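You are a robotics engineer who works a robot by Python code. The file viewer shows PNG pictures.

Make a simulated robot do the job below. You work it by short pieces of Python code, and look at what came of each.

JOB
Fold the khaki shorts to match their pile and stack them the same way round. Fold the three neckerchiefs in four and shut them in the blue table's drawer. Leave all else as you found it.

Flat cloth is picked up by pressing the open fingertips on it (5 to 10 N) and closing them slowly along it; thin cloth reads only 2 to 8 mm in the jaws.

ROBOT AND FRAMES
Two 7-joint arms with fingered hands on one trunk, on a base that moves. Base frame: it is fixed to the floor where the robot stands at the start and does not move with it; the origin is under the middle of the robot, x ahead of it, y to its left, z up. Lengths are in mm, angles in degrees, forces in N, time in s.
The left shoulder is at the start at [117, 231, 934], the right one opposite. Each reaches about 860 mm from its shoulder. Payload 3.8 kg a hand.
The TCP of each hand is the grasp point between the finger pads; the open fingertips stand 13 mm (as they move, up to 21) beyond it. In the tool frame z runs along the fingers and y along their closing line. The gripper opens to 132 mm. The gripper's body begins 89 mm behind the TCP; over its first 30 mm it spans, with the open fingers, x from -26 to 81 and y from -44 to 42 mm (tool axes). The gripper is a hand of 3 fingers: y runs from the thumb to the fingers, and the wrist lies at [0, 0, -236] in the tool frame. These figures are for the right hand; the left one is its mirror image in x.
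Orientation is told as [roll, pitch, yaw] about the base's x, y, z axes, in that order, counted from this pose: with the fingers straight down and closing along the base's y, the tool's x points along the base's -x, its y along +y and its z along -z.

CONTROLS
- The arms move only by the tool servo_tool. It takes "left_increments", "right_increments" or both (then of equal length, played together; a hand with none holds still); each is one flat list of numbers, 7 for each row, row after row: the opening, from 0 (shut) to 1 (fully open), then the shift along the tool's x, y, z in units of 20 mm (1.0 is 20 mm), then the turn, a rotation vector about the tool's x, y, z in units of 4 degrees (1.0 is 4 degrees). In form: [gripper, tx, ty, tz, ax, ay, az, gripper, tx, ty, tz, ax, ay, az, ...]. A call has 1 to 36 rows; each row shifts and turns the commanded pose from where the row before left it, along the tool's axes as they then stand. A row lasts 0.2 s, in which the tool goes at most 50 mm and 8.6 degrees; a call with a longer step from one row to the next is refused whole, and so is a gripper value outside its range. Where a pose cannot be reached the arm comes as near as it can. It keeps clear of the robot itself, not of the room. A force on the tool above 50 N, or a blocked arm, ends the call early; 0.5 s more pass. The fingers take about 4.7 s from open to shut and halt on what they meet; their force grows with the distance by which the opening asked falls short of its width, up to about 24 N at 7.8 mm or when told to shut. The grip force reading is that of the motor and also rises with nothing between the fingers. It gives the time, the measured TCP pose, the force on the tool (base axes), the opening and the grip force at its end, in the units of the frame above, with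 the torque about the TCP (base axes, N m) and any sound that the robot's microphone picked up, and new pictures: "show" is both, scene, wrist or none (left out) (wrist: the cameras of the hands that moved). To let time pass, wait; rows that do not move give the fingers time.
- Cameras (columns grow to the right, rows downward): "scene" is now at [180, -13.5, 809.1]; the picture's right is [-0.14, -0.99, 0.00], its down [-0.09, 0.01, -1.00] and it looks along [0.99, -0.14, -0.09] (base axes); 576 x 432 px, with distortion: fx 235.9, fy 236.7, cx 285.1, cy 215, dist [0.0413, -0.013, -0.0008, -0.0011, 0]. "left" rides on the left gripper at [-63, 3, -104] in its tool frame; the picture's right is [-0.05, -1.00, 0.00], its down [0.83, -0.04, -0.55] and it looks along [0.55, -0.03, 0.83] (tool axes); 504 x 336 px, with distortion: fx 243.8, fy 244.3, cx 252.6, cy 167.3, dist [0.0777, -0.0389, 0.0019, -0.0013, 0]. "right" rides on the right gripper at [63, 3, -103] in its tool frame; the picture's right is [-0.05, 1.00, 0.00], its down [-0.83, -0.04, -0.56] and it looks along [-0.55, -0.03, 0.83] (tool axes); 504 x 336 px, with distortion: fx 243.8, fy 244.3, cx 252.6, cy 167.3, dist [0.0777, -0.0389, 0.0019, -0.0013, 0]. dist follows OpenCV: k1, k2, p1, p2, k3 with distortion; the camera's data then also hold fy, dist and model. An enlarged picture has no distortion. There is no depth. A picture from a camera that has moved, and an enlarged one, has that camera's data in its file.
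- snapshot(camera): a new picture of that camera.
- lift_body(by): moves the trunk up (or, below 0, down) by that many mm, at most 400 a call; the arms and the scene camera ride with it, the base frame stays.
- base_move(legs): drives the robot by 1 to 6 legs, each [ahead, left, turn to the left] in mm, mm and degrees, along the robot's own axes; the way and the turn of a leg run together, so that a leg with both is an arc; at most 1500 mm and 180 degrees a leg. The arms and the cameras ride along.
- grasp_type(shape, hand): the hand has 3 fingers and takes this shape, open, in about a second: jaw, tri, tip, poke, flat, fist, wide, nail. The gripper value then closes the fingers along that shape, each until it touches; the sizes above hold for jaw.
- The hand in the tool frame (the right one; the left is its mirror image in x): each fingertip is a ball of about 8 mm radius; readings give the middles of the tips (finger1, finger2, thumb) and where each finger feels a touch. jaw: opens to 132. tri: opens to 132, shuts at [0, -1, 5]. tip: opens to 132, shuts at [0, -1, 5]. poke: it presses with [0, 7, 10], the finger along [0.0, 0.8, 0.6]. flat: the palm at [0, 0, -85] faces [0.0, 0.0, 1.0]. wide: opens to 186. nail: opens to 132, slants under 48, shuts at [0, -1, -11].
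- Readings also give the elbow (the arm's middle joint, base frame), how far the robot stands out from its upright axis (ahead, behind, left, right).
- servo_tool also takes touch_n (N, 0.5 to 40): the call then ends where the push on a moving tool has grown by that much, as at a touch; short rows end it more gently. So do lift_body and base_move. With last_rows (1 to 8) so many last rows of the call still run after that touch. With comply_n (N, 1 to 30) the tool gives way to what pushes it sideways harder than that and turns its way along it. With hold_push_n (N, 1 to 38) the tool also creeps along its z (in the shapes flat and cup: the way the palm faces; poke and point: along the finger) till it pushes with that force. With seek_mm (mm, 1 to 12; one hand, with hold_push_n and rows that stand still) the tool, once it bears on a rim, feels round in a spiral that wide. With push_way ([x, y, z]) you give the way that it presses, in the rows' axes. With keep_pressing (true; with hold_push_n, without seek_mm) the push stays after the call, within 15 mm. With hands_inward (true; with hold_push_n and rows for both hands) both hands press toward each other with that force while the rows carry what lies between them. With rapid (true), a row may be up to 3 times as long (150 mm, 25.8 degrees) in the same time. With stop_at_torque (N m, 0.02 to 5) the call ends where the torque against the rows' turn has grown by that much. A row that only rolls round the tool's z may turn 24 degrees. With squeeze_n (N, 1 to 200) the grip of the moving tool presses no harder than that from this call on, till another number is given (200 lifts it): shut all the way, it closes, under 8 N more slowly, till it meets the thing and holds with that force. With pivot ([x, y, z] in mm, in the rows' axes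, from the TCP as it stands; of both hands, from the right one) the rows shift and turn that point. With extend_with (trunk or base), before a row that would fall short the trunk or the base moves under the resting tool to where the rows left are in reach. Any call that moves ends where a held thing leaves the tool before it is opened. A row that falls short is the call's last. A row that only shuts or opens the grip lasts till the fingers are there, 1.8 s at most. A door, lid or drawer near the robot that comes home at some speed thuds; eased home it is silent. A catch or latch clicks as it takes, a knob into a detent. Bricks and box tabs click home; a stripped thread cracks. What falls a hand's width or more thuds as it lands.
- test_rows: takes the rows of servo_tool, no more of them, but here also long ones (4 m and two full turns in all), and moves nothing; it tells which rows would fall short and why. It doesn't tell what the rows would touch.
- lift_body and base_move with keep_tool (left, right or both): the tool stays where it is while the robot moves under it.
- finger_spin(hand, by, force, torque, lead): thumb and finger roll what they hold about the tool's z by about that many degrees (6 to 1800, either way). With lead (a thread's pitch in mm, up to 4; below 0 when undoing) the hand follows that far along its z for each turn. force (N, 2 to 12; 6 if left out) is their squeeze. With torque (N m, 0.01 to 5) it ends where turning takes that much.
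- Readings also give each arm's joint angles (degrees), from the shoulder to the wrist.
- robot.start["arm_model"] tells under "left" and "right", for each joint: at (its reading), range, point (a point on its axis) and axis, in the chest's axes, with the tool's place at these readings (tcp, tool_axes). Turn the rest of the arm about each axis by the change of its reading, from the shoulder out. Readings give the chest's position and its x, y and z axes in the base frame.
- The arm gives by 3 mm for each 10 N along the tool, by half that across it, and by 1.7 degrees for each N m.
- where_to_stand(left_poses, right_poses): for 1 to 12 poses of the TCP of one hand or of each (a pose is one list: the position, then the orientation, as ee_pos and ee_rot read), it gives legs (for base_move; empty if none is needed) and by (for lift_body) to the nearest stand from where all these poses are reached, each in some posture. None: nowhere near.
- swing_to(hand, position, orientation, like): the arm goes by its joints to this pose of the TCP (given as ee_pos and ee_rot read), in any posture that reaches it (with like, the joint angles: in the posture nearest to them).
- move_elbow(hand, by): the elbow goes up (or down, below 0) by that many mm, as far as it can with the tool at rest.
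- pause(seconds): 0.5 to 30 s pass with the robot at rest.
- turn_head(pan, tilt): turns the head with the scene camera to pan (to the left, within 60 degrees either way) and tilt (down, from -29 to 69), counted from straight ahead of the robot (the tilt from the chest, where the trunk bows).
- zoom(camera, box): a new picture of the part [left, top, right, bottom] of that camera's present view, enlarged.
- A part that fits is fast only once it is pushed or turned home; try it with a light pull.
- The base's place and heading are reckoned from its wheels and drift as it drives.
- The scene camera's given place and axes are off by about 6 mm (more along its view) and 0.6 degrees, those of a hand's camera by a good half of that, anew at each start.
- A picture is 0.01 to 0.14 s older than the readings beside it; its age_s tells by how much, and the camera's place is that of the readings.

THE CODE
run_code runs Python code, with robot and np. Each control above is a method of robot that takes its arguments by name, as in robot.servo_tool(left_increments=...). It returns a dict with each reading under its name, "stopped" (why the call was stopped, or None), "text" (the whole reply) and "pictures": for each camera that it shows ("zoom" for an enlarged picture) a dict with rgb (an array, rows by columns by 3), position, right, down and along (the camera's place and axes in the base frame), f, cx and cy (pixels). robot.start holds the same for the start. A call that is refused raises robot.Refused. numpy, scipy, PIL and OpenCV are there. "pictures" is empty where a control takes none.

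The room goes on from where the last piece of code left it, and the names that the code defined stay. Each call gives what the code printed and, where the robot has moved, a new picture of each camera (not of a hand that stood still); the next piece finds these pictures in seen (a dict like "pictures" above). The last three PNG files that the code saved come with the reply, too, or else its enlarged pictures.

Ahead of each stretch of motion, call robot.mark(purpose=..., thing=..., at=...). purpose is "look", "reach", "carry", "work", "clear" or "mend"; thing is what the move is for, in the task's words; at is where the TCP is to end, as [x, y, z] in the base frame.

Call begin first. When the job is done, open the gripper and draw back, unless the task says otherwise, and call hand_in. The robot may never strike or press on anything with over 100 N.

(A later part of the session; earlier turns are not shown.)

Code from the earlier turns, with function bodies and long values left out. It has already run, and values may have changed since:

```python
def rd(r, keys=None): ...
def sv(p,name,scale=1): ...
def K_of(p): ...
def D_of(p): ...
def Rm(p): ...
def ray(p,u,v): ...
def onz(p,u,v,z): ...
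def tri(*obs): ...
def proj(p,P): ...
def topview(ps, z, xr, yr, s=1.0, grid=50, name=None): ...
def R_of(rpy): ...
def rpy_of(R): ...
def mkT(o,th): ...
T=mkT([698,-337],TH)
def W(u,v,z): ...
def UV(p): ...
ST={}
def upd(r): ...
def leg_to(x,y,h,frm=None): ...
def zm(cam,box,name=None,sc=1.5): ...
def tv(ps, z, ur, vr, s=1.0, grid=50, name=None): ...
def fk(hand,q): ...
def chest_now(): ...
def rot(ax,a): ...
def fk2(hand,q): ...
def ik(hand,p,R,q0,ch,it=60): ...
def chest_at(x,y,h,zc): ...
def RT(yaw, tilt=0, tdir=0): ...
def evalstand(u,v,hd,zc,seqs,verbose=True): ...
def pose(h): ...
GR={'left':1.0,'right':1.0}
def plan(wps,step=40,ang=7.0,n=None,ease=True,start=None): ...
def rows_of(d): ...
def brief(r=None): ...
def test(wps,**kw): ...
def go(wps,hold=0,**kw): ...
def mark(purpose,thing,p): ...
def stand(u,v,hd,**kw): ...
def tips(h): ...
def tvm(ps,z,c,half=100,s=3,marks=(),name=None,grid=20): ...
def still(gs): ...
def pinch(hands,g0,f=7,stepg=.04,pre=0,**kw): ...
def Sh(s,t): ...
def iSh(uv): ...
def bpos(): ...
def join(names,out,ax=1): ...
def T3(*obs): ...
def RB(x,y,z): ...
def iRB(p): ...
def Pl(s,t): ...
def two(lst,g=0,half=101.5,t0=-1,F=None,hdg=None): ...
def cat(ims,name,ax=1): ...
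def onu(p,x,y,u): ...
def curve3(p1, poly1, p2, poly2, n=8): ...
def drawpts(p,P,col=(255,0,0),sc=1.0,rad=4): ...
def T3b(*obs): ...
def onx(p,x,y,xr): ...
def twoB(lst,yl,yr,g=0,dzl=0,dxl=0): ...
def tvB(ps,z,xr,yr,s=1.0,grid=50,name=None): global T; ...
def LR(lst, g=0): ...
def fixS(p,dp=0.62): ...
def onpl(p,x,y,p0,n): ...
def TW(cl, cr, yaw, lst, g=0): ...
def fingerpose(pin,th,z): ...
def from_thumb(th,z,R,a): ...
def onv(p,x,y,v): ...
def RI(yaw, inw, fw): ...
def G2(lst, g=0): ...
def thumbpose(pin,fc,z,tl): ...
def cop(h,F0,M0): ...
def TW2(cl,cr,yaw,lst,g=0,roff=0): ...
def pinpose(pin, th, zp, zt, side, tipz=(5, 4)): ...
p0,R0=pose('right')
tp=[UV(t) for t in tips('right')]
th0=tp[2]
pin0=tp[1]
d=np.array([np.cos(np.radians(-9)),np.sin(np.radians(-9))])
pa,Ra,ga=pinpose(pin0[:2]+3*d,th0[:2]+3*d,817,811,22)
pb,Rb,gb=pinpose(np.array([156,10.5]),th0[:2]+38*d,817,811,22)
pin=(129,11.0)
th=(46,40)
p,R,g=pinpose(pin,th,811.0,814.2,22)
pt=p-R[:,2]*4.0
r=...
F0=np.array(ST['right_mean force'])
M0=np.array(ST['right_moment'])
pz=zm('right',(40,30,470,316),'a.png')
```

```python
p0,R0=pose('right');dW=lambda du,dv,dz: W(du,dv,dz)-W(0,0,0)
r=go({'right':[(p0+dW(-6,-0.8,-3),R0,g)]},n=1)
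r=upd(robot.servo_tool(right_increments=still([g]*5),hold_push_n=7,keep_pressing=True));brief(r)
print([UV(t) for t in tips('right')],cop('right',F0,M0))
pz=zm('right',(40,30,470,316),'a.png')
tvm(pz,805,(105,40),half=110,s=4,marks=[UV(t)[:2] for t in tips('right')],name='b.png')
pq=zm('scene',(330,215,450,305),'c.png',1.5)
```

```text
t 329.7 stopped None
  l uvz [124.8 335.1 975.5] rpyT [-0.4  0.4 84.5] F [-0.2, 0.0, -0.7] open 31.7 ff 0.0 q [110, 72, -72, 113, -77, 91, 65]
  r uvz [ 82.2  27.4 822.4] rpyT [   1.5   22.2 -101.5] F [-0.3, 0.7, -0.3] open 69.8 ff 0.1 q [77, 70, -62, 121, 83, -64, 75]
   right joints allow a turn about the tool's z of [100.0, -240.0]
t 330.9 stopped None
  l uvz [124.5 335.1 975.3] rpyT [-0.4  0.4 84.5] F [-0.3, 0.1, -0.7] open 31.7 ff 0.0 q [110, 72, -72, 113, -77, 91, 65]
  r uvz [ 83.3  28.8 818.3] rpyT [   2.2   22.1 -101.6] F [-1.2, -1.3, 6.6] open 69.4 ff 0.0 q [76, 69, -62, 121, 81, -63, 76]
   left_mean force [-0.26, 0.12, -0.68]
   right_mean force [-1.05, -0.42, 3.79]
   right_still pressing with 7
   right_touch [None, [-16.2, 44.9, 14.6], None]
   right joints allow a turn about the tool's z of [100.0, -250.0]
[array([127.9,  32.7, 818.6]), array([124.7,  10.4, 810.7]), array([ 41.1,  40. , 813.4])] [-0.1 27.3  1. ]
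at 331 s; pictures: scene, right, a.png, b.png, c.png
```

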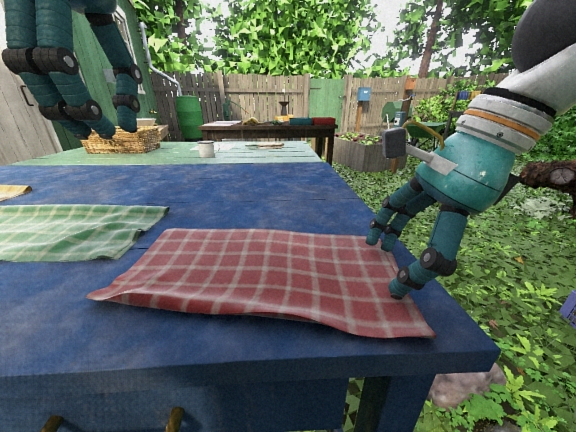

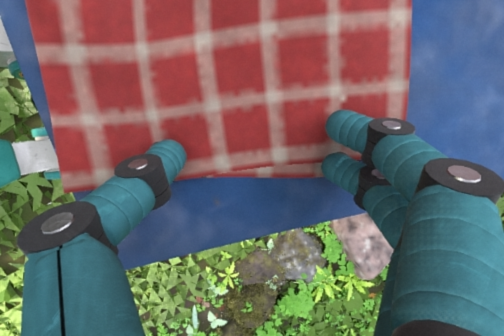

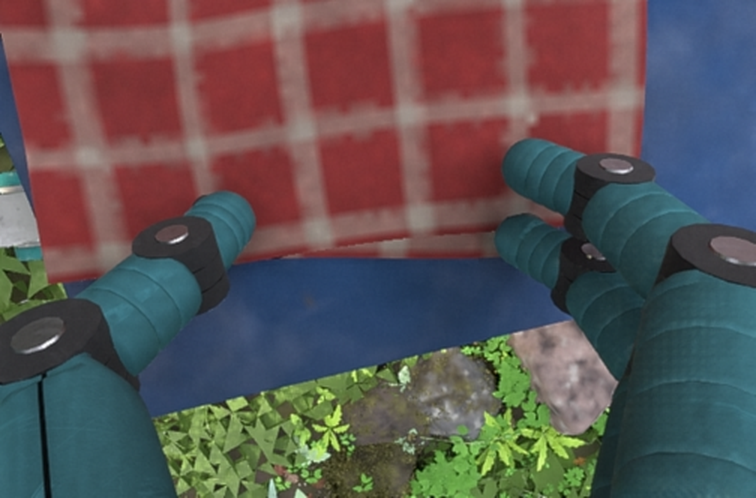

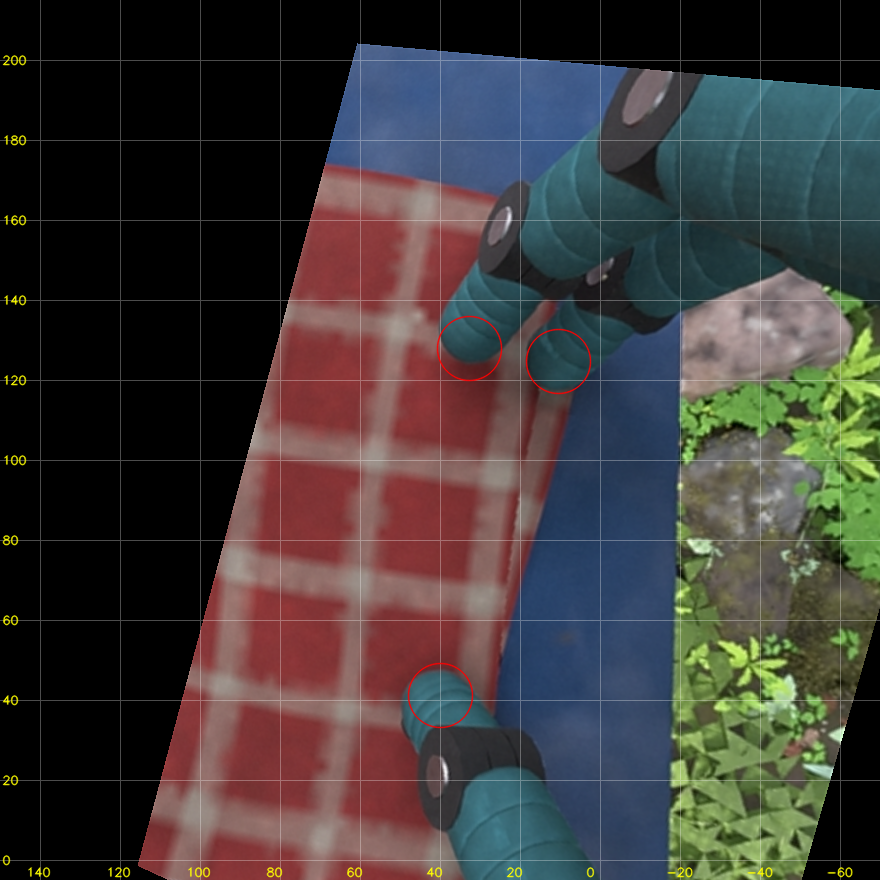

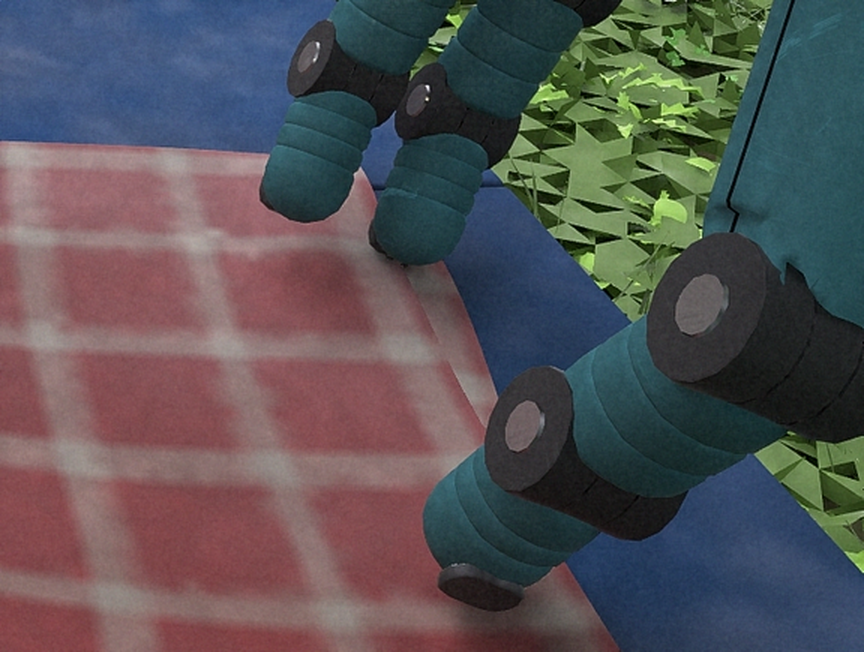

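```python
piv=[-12,43,10]
rows=[g,0,0,0,-0.8/4,0,0]+still([g])
r=upd(robot.servo_tool(right_increments=rows,hold_push_n=7,keep_pressing=True,pivot=piv));brief(r)
print([UV(t) for t in tips('right')],cop('right',F0,M0))
rows=[]
for i in range(1,4): rows+=[g+0.036*i,0,-0.036*70/20,0,0,0,0]
rows+=still([g+0.108])
r=upd(robot.servo_tool(right_increments=rows,hold_push_n=7,keep_pressing=True));GR['right']=g+0.108;brief(r)
print([UV(t) for t in tips('right')],cop('right',F0,M0))
pz=zm('right',(40,30,470,316),'a.png')
tvm(pz,805,(85,40),half=110,s=4,marks=[UV(t)[:2] for t in tips('right')],name='b.png')
pq=zm('scene',(330,215,450,305),'c.png',1.5)
```

```text
t 331.6 stopped None
  l uvz [124.5 335.1 975.5] rpyT [-0.4  0.4 84.5] F [-0.2, 0.1, -0.7] open 31.7 ff 0.0 q [110, 72, -72, 113, -77, 91, 65]
  r uvz [ 82.8  29.7 818.4] rpyT [   2.9   22.1 -101.5] F [-1.7, -0.7, 6.6] open 70.1 ff 0.2 q [76, 69, -62, 122, 80, -63, 77]
   right_still pressing with 7
   right_touch [None, [-15.4, 44.9, 14.1], None]
   right joints allow a turn about the tool's z of [100.0, -250.0]
[array([127.3,  33.4, 819.2]), array([124.2,  11.1, 811.3]), array([ 40.6,  41. , 813. ])] [ 2.4 36.1  2.8]
t 332.9 stopped None
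  l uvz [124.6 335.2 975.6] rpyT [-0.4  0.4 84.5] F [-0.2, 0.2, -0.7] open 31.7 ff 0.0 q [110, 72, -72, 113, -77, 91, 65]
  r uvz [ 75.3  32.4 817.3] rpyT [   2.8   22.1 -101.4] F [-1.7, 0.7, 5.8] open 86.7 ff 0.0 q [76, 69, -62, 123, 79, -63, 78]
   right_still pressing with 7
   right_touch [None, [-16.3, 58.0, 14.0], [-5.1, -57.1, 13.0]]
   right joints allow a turn about the tool's z of [100.0, -250.0]
[array([126.2,  35.4, 819.1]), array([126. ,  11.4, 810.8]), array([ 26.4,  45. , 811. ])] [ 0.6 28.7  1.6]
at 333 s; pictures: scene, right, a.png, b.png, c.png
```

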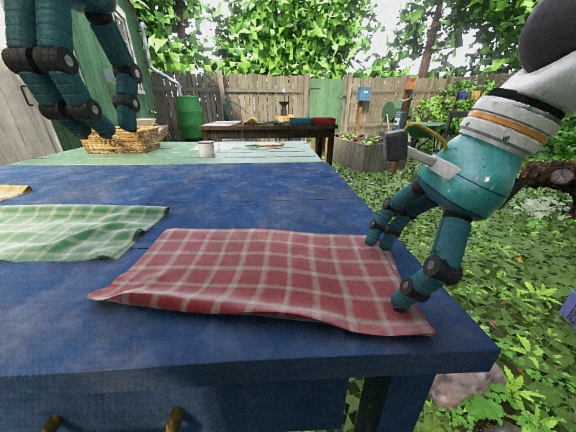

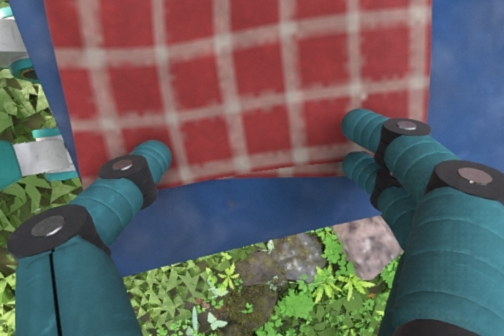

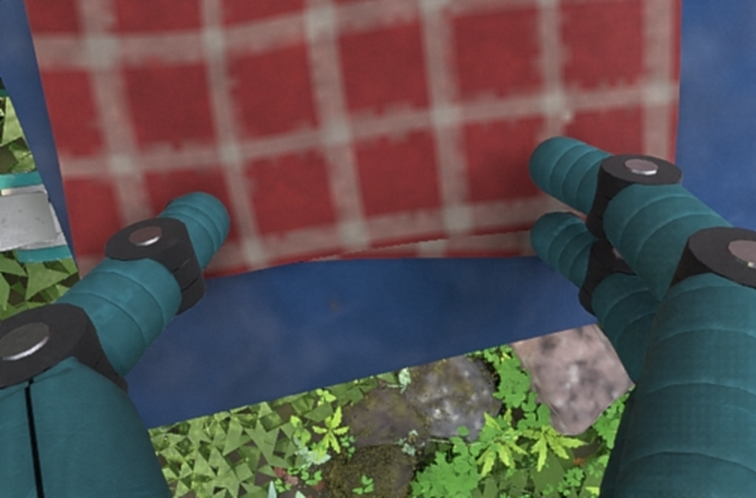

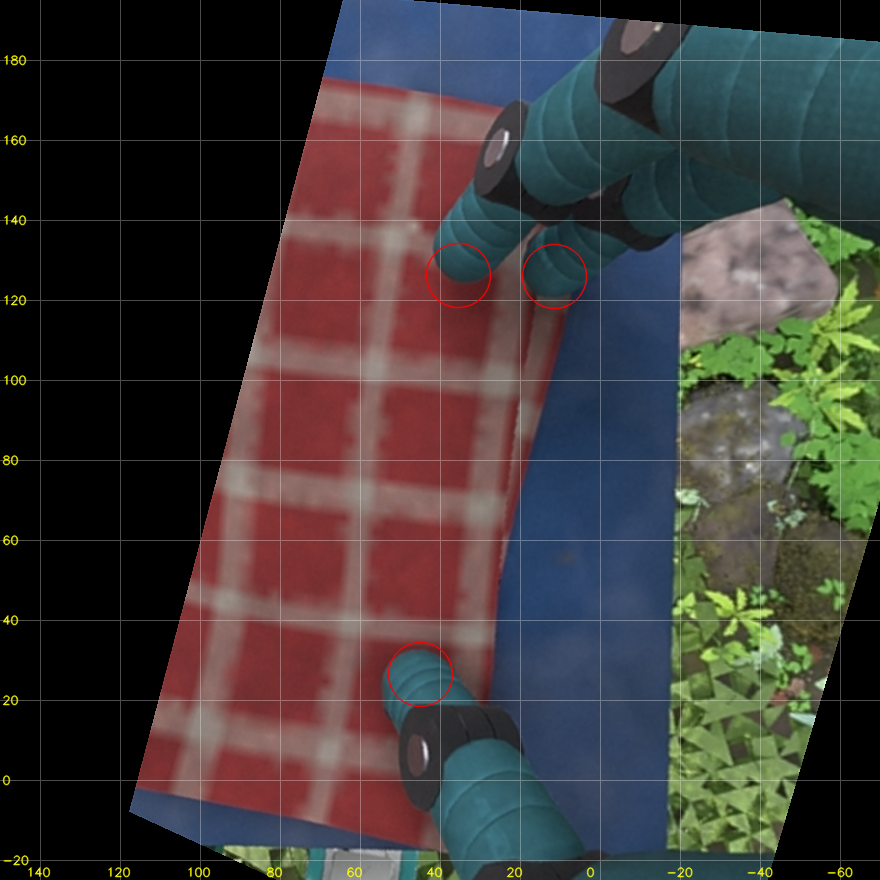

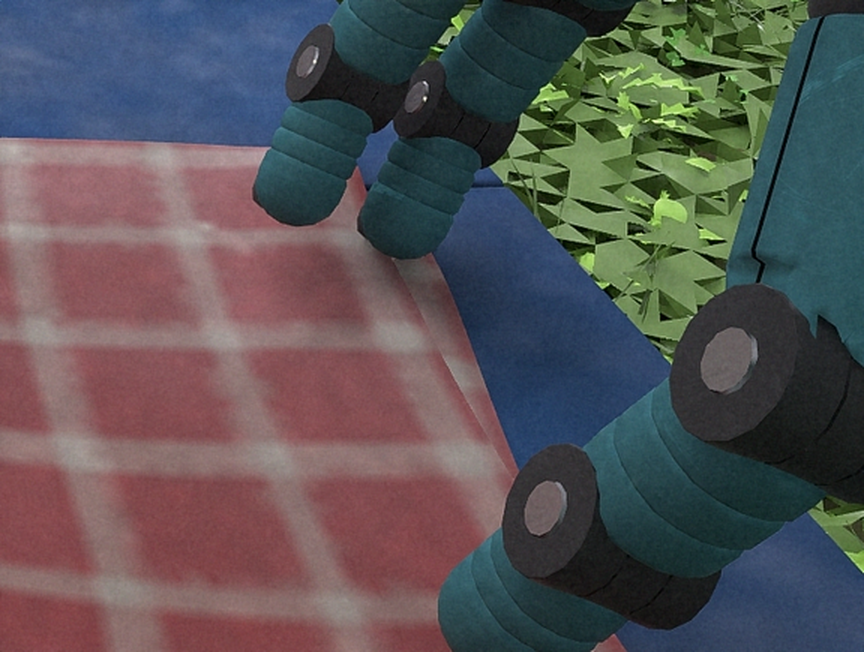

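```python
g1=GR['right'];rows=[]
for i in range(1,4): rows+=[g1+0.036*i,0,-0.036*78/20,0,0,0,0]
rows+=still([g1+0.108])
r=upd(robot.servo_tool(right_increments=rows,hold_push_n=7,keep_pressing=True));GR['right']=g1+0.108;brief(r)
print([UV(t) for t in tips('right')],cop('right',F0,M0))
pz=zm('right',(40,30,470,316),'a.png')
tvm(pz,805,(85,40),half=110,s=4,marks=[UV(t)[:2] for t in tips('right')],name='b.png')
pq=zm('scene',(330,215,450,305),'c.png',1.5)
```

```text
t 334.2 stopped None
  l uvz [124.5 335.2 975.5] rpyT [-0.4  0.4 84.5] F [-0.2, 0.1, -0.8] open 31.7 ff 0.0 q [110, 72, -72, 113, -77, 91, 65]
  r uvz [ 68.1  34.1 816.6] rpyT [   2.7   22.2 -101.5] F [-1.1, 0.3, 7.1] open 102.1 ff 0.9 q [76, 70, -62, 125, 79, -63, 79]
   right_still pressing with 7
   right_touch [None, [-15.7, 64.6, 13.7], [-5.1, -69.1, 12.1]]
   right joints allow a turn about the tool's z of [90.0, -250.0]
[array([126.8,  35. , 819.4]), array([125.6,  12.7, 810.1]), array([  8.7,  48.2, 810.1])] [-1.9 31.1  0.7]
at 334 s; pictures: scene, right, a.png, b.png, c.png
```

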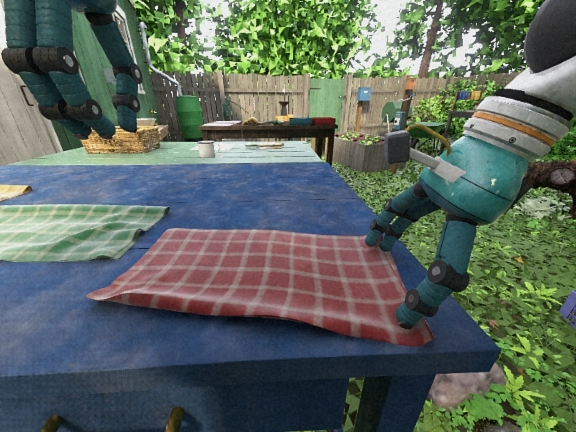

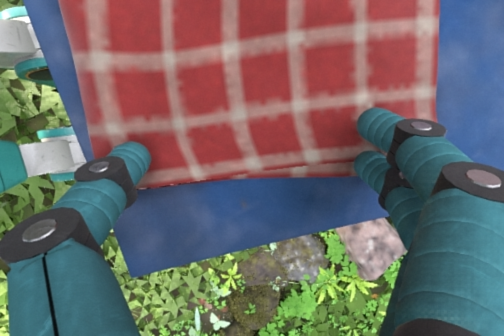

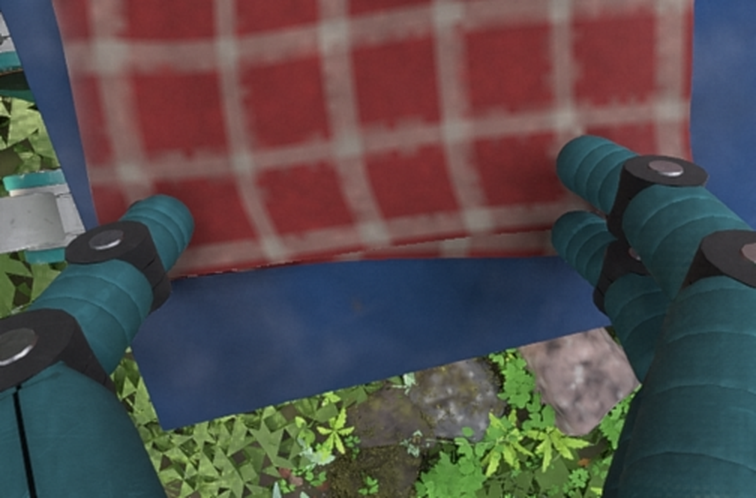

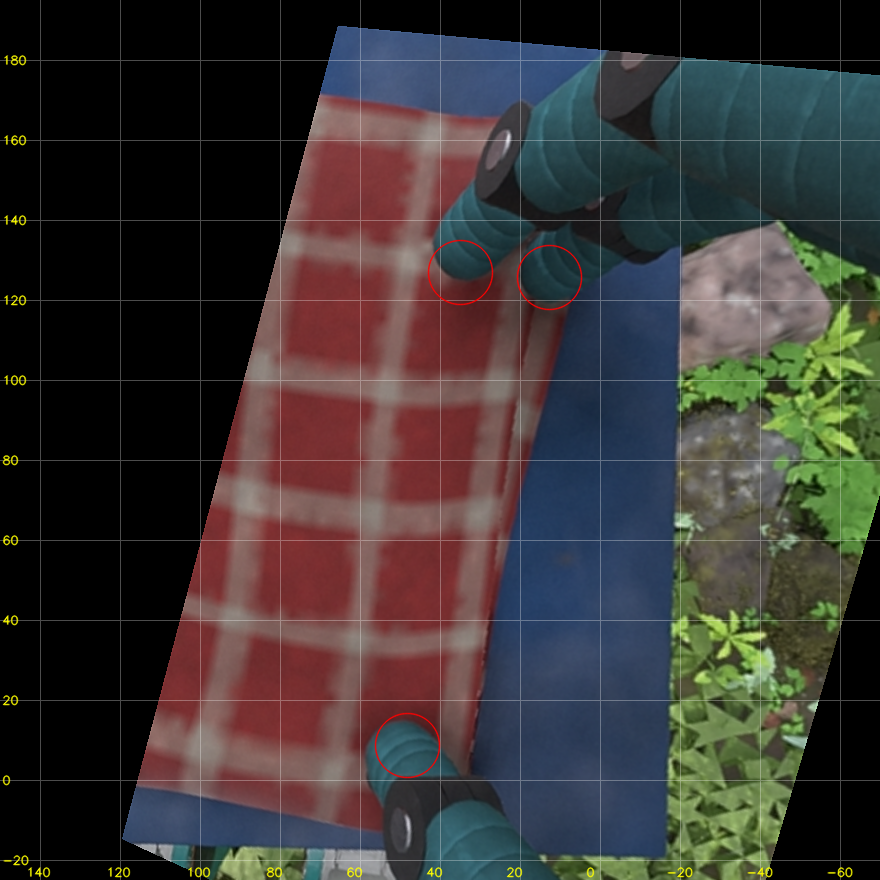

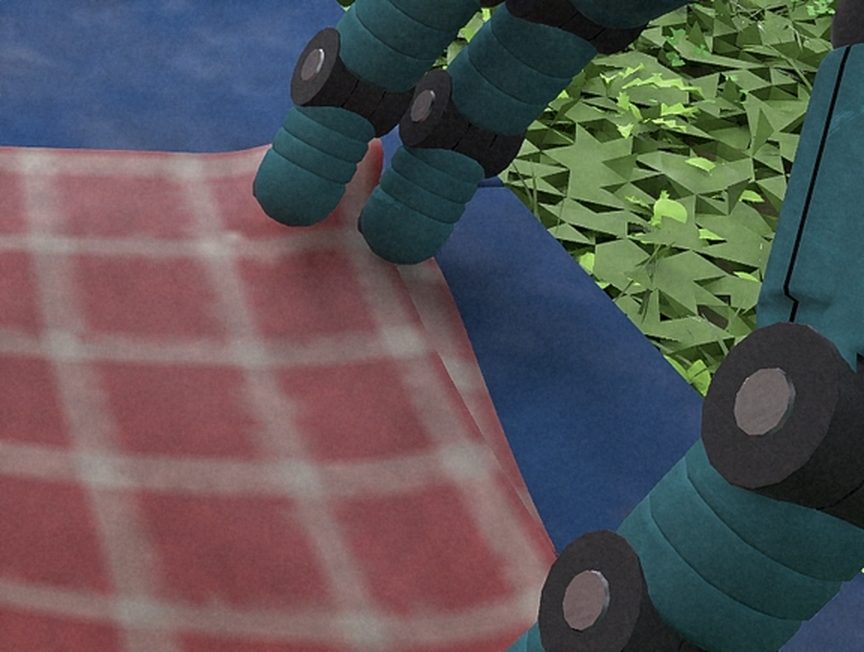

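```python
p0,R0=pose('right')
pin=(123,8.5);th=(50,38)
p,R,g=pinpose(pin,th,811.0,812.8,22)
mark('mend','red neckerchief',p)
pt=p-R[:,2]*4.0
r=go({'right':[(p0+[0,0,8],R0,GR['right']+0.01)]},n=1)
r=go({'right':[(pt+[0,0,4],R,g)]},n=4,hold=3)
if r['stopped']: r=go({'right':[(pt+[0,0,4],R,g)]},n=3,hold=3)
F0=np.array(ST['right_mean force']);M0=np.array(ST['right_moment'])
print([UV(t) for t in tips('right')])
pz=zm('right',(40,30,470,316),'a.png')
tvm(pz,805,(105,25),half=55,s=8,marks=[UV(t)[:2] for t in tips('right')],name='b.png',grid=10)
pq=zm('scene',(330,205,450,295),'c.png',1.5)
```

```text
t 334.9 stopped None
  l uvz [124.8 335.1 975.8] rpyT [-0.4  0.4 84.5] F [0.0, 0.1, -0.7] open 31.7 ff 0.0 q [110, 72, -72, 113, -77, 91, 65]
  r uvz [ 67.3  34.  821.7] rpyT [   2.4   22.1 -101.7] F [-0.4, 0.3, -0.1] open 98.9 ff 0.0 q [76, 70, -62, 125, 80, -64, 79]
   right joints allow a turn about the tool's z of [90.0, -250.0]
t 336.6 stopped None
  l uvz [124.9 335.1 975.5] rpyT [-0.4  0.4 84.5] F [0.0, 0.0, -0.8] open 31.7 ff 0.1 q [110, 72, -72, 113, -77, 91, 65]
  r uvz [ 86.3  25.5 826. ] rpyT [   2.9   21.7 -102.9] F [-0.4, 0.3, -0.2] open 60.2 ff 0.1 q [77, 70, -61, 122, 81, -64, 78]
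   left_mean force [-0.03, 0.03, -0.73]
   right_mean force [-0.19, 0.49, -0.12]
   right joints allow a turn about the tool's z of [90.0, -250.0]
[array([125.1,  29.1, 828.1]), array([121.2,   7.4, 818.6]), array([ 49.5,  36.5, 820.6])]
at 337 s; pictures: scene, right, a.png, b.png, c.png
```

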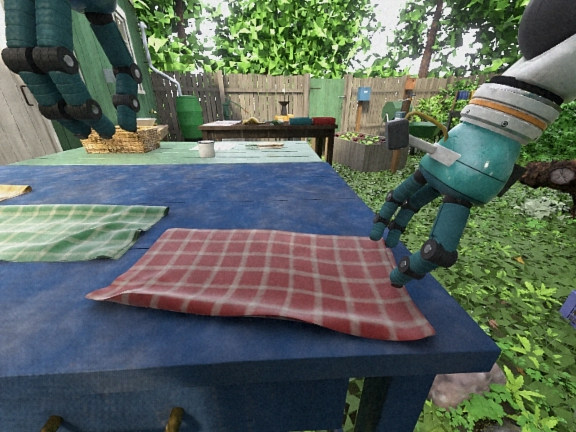

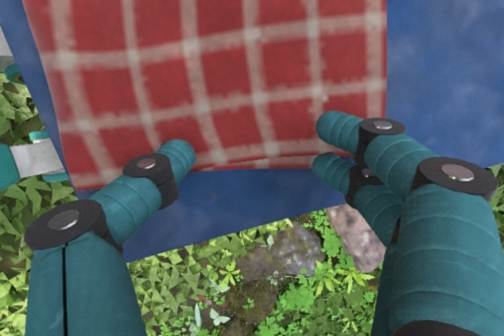

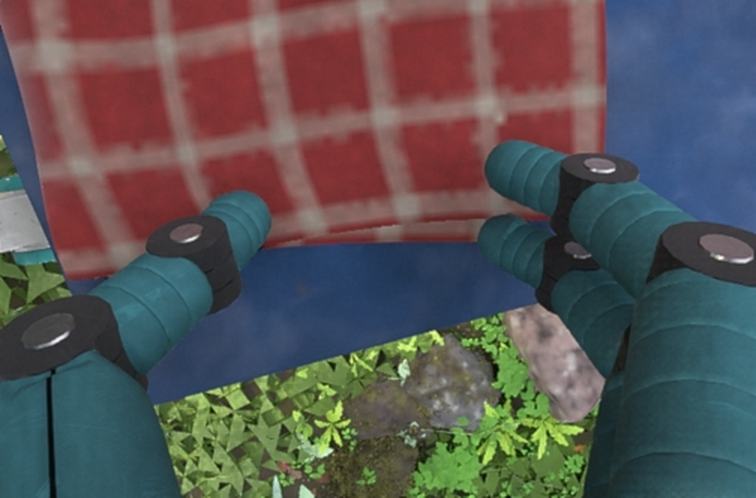

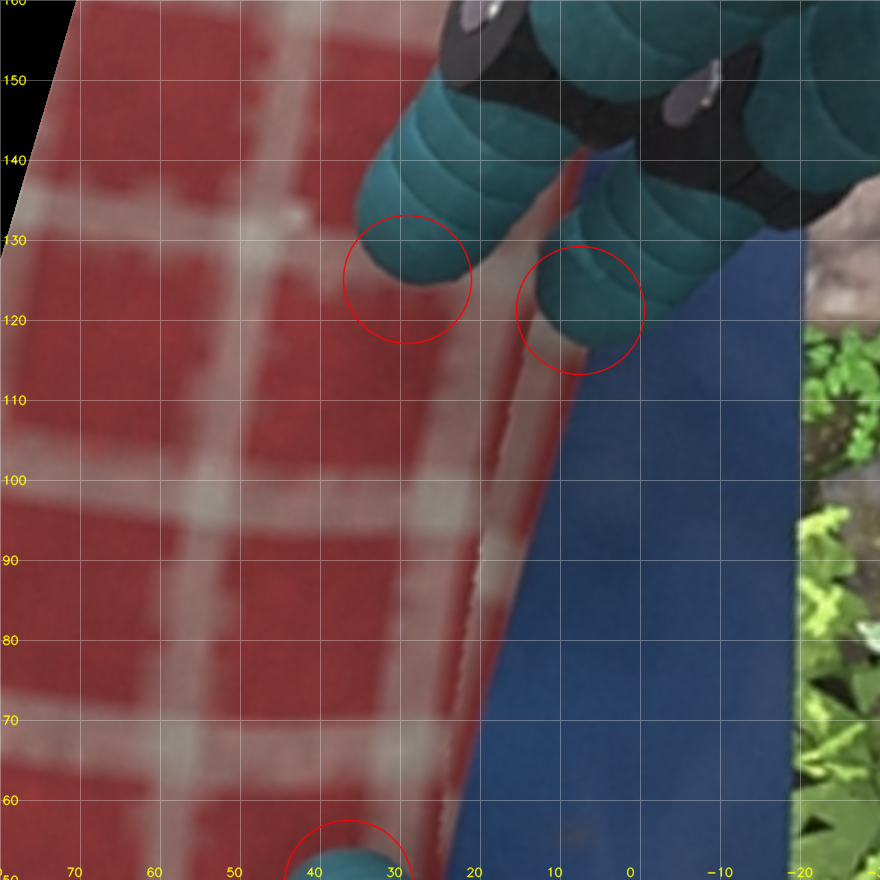

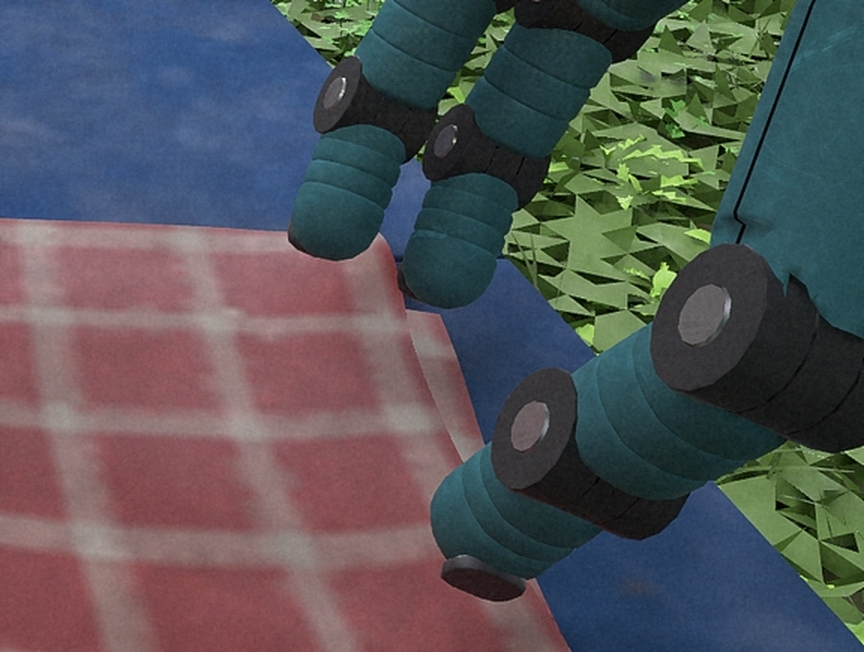

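```python
p0,R0=pose('right')
r=go({'right':[(p0+dW(2.0,-0.3,-4),R0,g)]},n=1)
r=upd(robot.servo_tool(right_increments=still([g]*5),hold_push_n=7,keep_pressing=True));brief(r)
print([UV(t) for t in tips('right')],cop('right',F0,M0))
pq=zm('scene',(330,215,450,305),'a.png',1.5)
rows=[]
for i in range(1,5): rows+=[g+0.036*i,-0.5/20,-0.036*70/20,0,0,0,0]
rows+=still([g+0.144])
r=upd(robot.servo_tool(right_increments=rows,hold_push_n=7,keep_pressing=True));GR['right']=g+0.144;brief(r)
print([UV(t) for t in tips('right')],cop('right',F0,M0))
pz=zm('right',(40,30,470,316))
tvm(pz,805,(85,40),half=110,s=4,marks=[UV(t)[:2] for t in tips('right')],name='b.png')
pq=zm('scene',(330,215,450,305),'c.png',1.5)
```

```text
t 337.3 stopped None
  l uvz [124.9 335.1 975.5] rpyT [-0.4  0.4 84.5] F [0.0, 0.0, -0.7] open 31.7 ff 0.1 q [110, 72, -72, 113, -77, 91, 65]
  r uvz [ 88.8  24.9 821.4] rpyT [   2.9   21.7 -103. ] F [-0.6, 0.5, -0.5] open 60.5 ff 0.1 q [76, 69, -62, 121, 80, -64, 78]
   right joints allow a turn about the tool's z of [100.0, -250.0]
t 338.4 stopped None
  l uvz [124.5 335.  975.4] rpyT [-0.4  0.4 84.5] F [0.0, 0.1, -0.8] open 31.7 ff 0.0 q [110, 72, -72, 113, -77, 91, 65]
  r uvz [ 89.9  26.6 817.5] rpyT [   3.3   21.6 -102.9] F [-2.2, -1.8, 7.4] open 60.6 ff 0.1 q [76, 69, -62, 121, 79, -64, 78]
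   left_mean force [0.01, 0.03, -0.76]
   right_mean force [-1.14, -0.59, 3.5]
   right_still pressing with 7
   right_touch [None, [-15.4, 38.0, 14.5], [-5.4, -44.2, 13.9]]
   right joints allow a turn about the tool's z of [100.0, -250.0]
[array([128.6,  30.2, 819.8]), array([124.7,   8.4, 810.3]), array([ 51.8,  37.6, 811.8])] [-13.5  18.4  -4.3]
t 339.9 stopped None
  l uvz [124.5 335.3 975.5] rpyT [-0.4  0.4 84.5] F [0.0, 0.1, -0.4] open 31.7 ff 0.0 q [110, 72, -72, 113, -77, 91, 65]
  r uvz [ 79.7  29.4 817. ] rpyT [   3.    21.8 -102.9] F [-0.9, 0.6, 8.4] open 82.9 ff 10.9 q [76, 69, -62, 123, 79, -64, 79]
   right_still pressing with 7
   right_touch [None, [-16.1, 56.7, 14.2], [-4.7, -54.1, 13.3]]
   right joints allow a turn about the tool's z of [90.0, -250.0]
[array([126.2,  30.9, 819.2]), array([130.2,   6.9, 810.6]), array([ 33.3,  42.5, 810.9])] [ -7.6 -18.   -4. ]
at 341 s; pictures: scene, right, a.png, b.png, c.png
```

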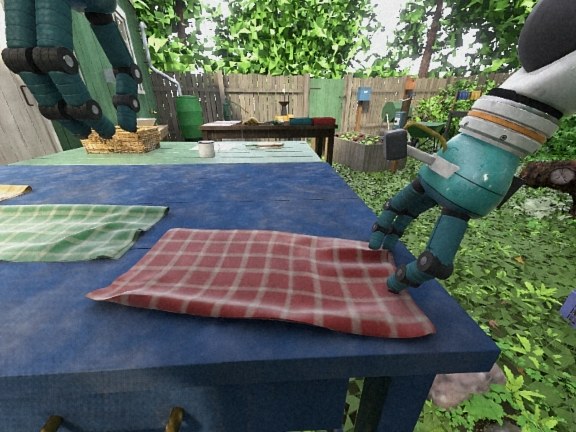

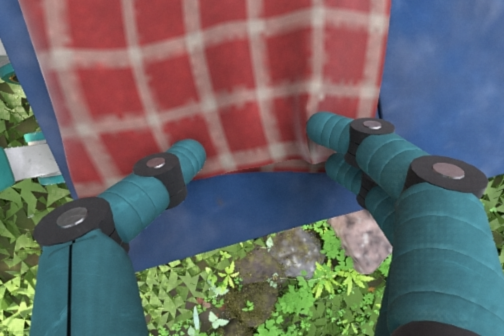

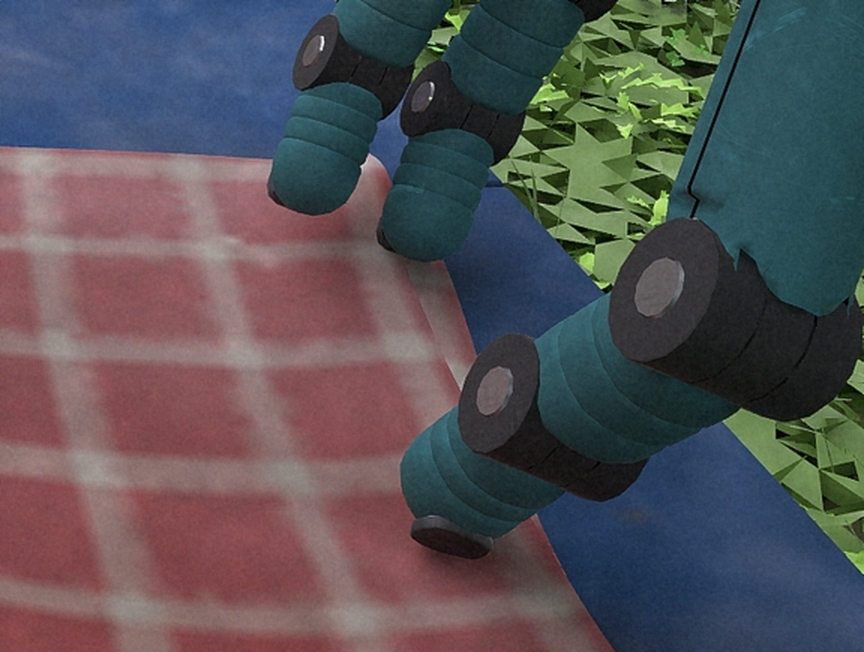

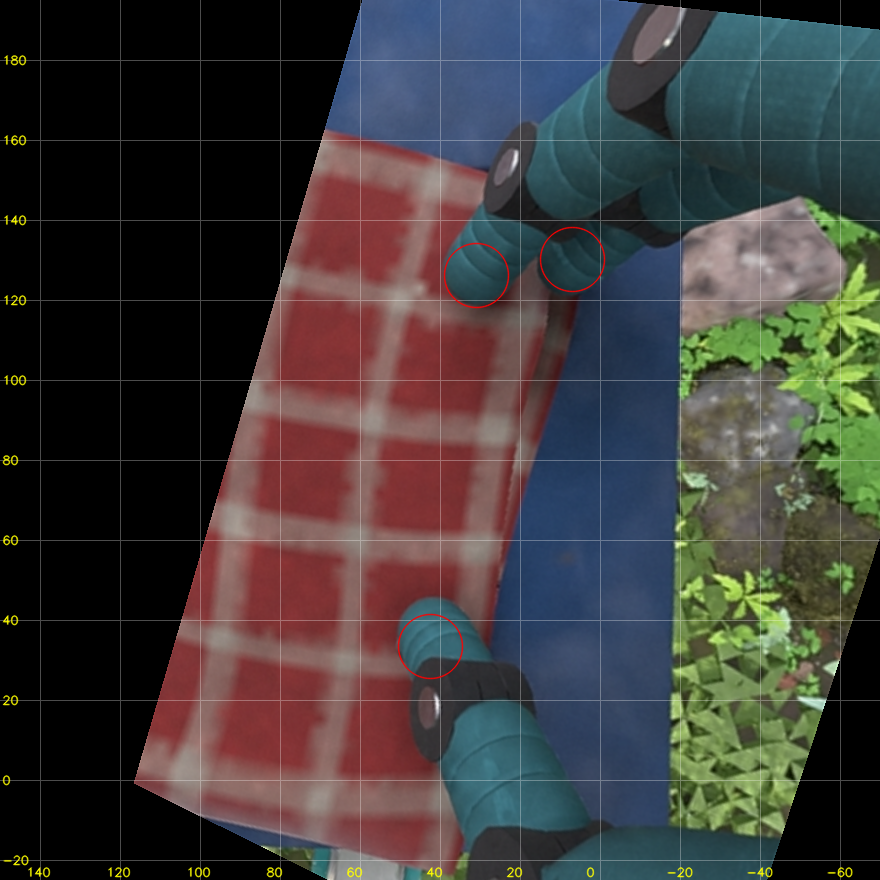

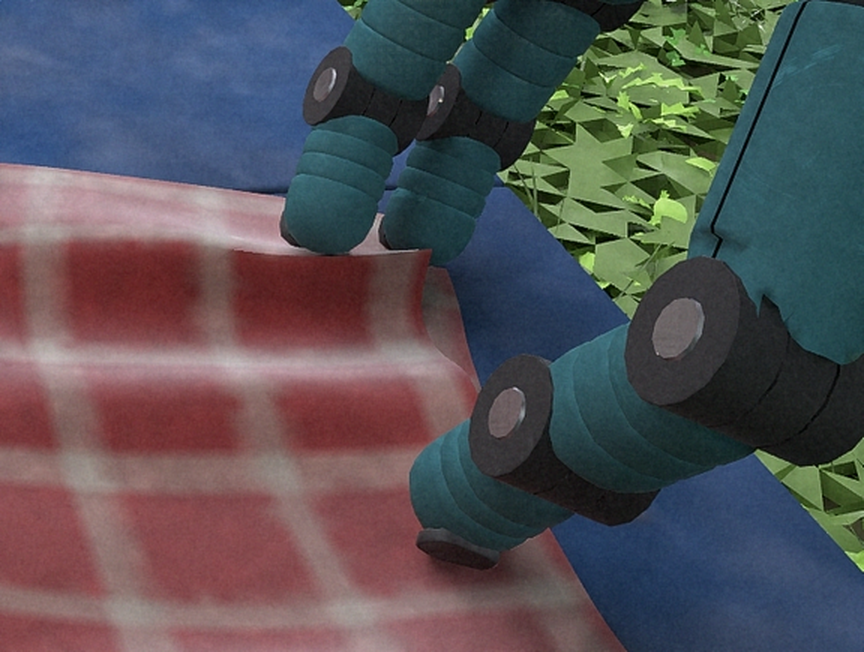

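```python
r=upd(robot.snapshot(camera='right'));print(r['text'][:1500])
pz=zm('right',(40,30,470,316),'a.png')
pq=zm('scene',(300,200,480,345),'c.png',1.5)
```

```text
taken
at 341 s; pictures: a.png, c.png
```

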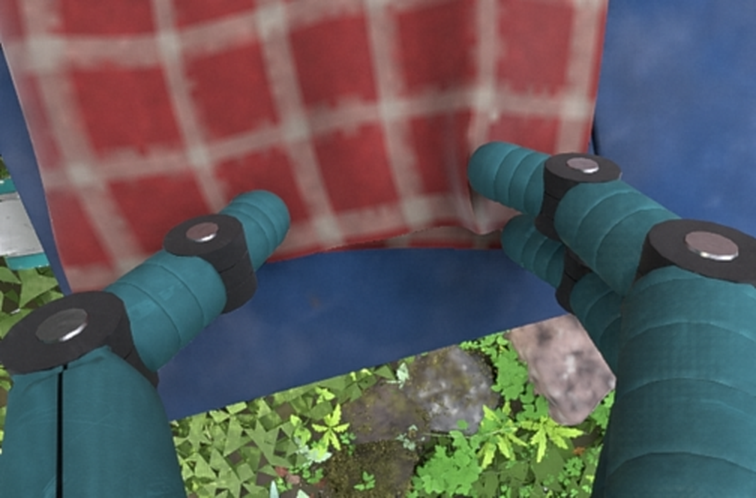

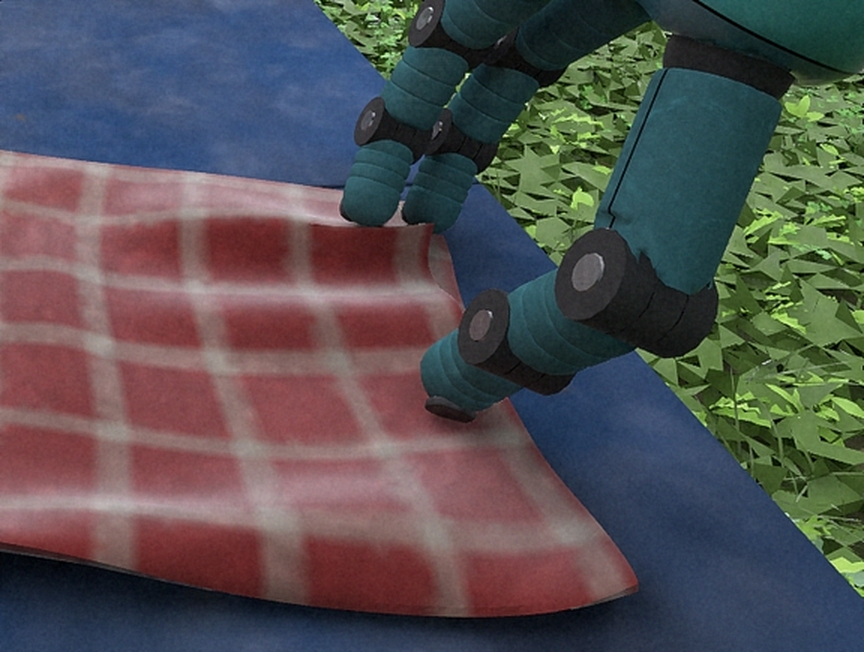

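```python
r=upd(robot.test_rows(right_increments=[0.6,0,0,0,0,0,0]));print(r['text'])
pz=zm('right',(120,0,480,240))
tvm(pz,805,(115,40),half=70,s=6,name='b.png',grid=10)
pl=robot.snapshot(camera='left')['pictures']['left']
pzl=zm('left',(190,215,330,285),'a.png',2)
pq=zm('scene',(345,225,425,285),'c.png',1.5)
```

```text
every row is in reach
right fingertips at the last pose, as now bent (base frame): [[817.0, -334.0, 815.0], [817.0, -360.0, 806.0], [753.0, -312.0, 808.0]]
at 341 s; pictures: scene, b.png, a.png, c.png
```

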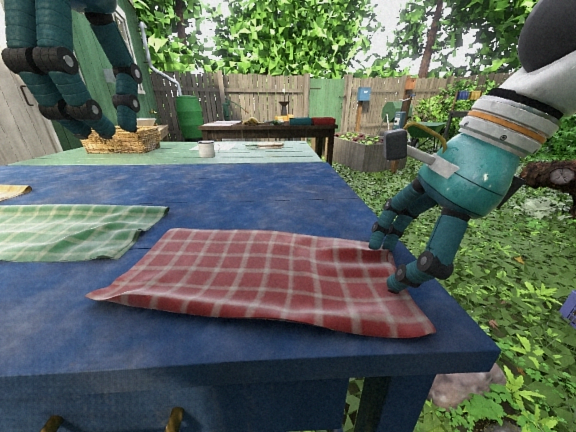

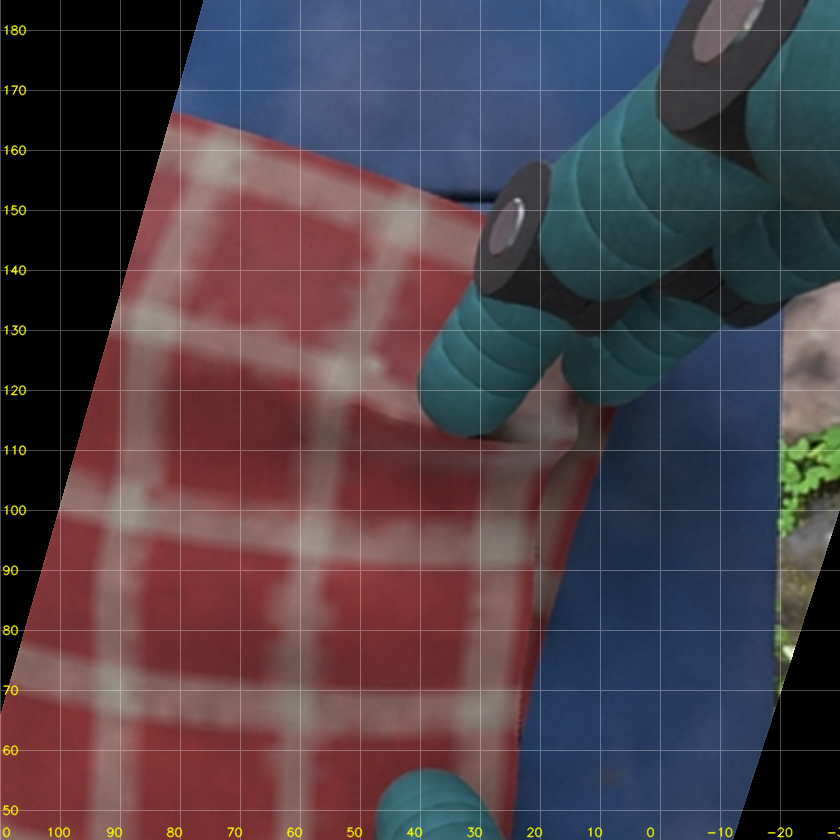

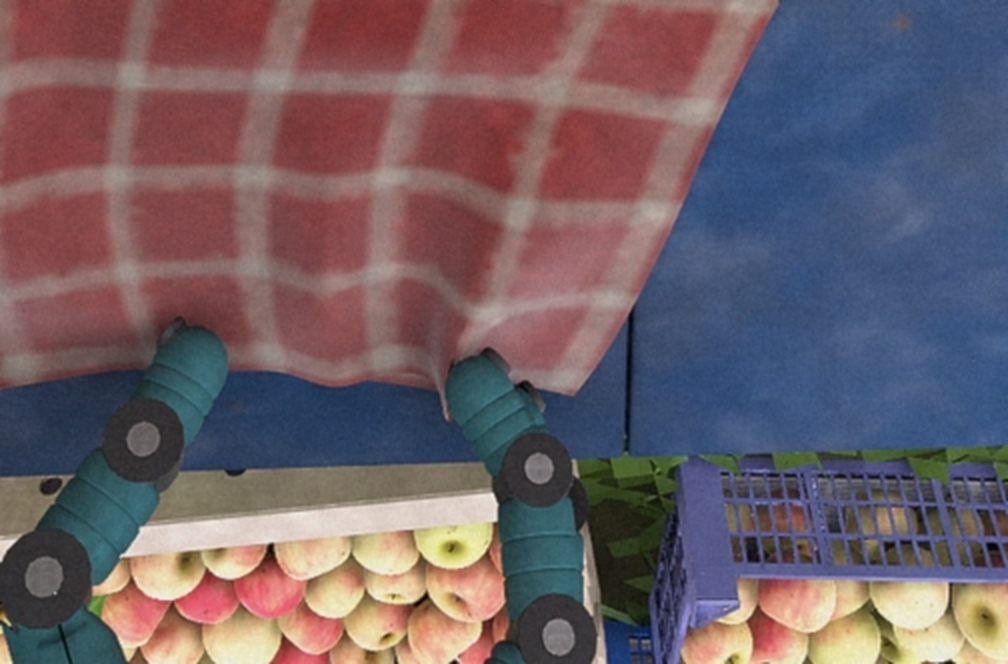

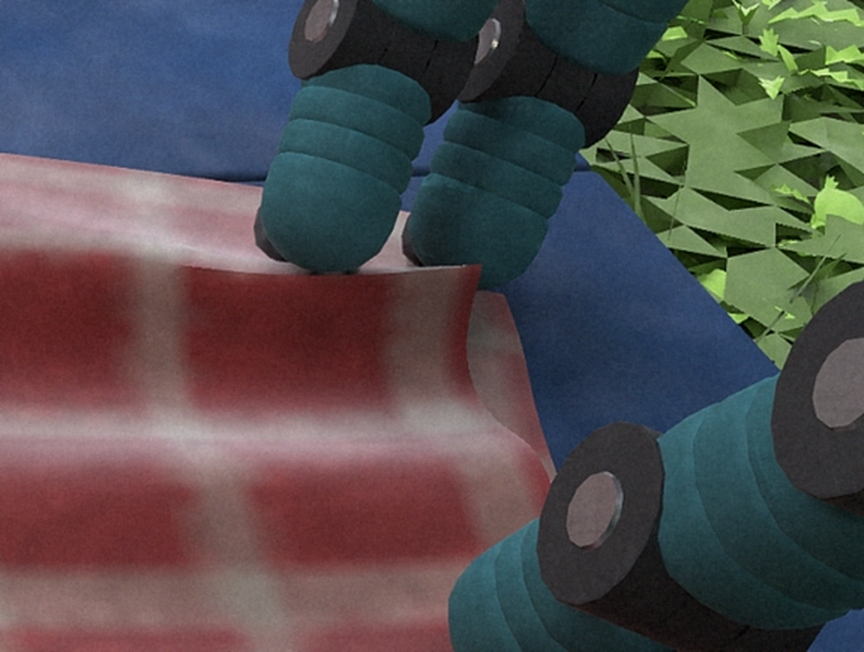

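```python
tp=[UV(np.array(t,float)) for t in([817,-334,815],[817,-360,806],[753,-312,808])];print(tp)
p0,R0=pose('right')
# turn about the line thumb -> outer fingertip
e=np.array([817,-360,806.])-np.array([753,-312,808.]);e[2]=0;e/=np.linalg.norm(e)
c=np.array([817,-360,810.5])
Rr=max([rot(e,np.radians(s*24)) for s in(1,-1)],key=lambda M:-(M@(np.array([817,-334,819.5])-c))[2])
ax=np.cross(e,[0,0,1.]);Rt=max([rot(ax,np.radians(s*1.0)) for s in(1,-1)],key=lambda M:(M@(-e))[2])
Rn=Rt@Rr@R0;pn=c+Rt@Rr@(p0-c)
print(UV(pn),rpy_of(rot([0,0,1],-np.radians(T['th']))@Rn).round(1),[UV(c+Rt@Rr@(np.array(t,float)+[0,0,4.3]-c)) for t in([817,-334,815],[817,-360,806],[753,-312,808])])
mark('mend','red neckerchief',pn)
r=go({'right':[(pn,Rn,GR['right'])]},n=4,hold=2,hold_push_n=7,keep_pressing=True)
print([UV(t) for t in tips('right')],cop('right',F0,M0))
pz=zm('right',(40,30,470,316))
tvm(pz,805,(85,40),half=110,s=4,marks=[UV(t)[:2] for t in tips('right')],name='b.png')
pzl=zm('left',(190,215,330,285),'a.png',2)
pq=zm('scene',(330,215,450,305),'c.png',1.5)
```

```text
[array([114.3,  33.3, 815. ]), array([120.9,   8.2, 806. ]), array([ 46.8,  38.2, 808. ])]
[ 80.7  31.5 815.5] [  -1.7   -1.8 -103.5] [array([115. ,  35. , 810.4]), array([120.9,   8.1, 810.3]), array([ 47.1,  38.9, 813.5])]
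t 342.4 stopped None
  l uvz [124.1 335.  975.6] rpyT [-0.4  0.4 84.5] F [0.1, 0.0, -0.4] open 31.7 ff 0.1 q [110, 72, -72, 113, -77, 91, 65]
  r uvz [ 80.5  31.7 816.5] rpyT [  -1.1   -1.7 -103.4] F [-2.1, 1.0, 9.3] open 80.0 ff 0.0 q [89, 54, -70, 113, 81, -89, 87]
   left_mean force [-0.01, 0.02, -0.37]
   right_mean force [-0.27, 1.08, 8.8]
   right_still pressing with 7
   right joints allow a turn about the tool's z of [90.0, -260.0]
[array([132. ,  32. , 810.3]), array([126.7,   7.4, 810.7]), array([ 33.1,  42.6, 812.3])] [ 6.8 37.3 -0.9]
at 343 s; pictures: scene, right, b.png, a.png, c.png
```

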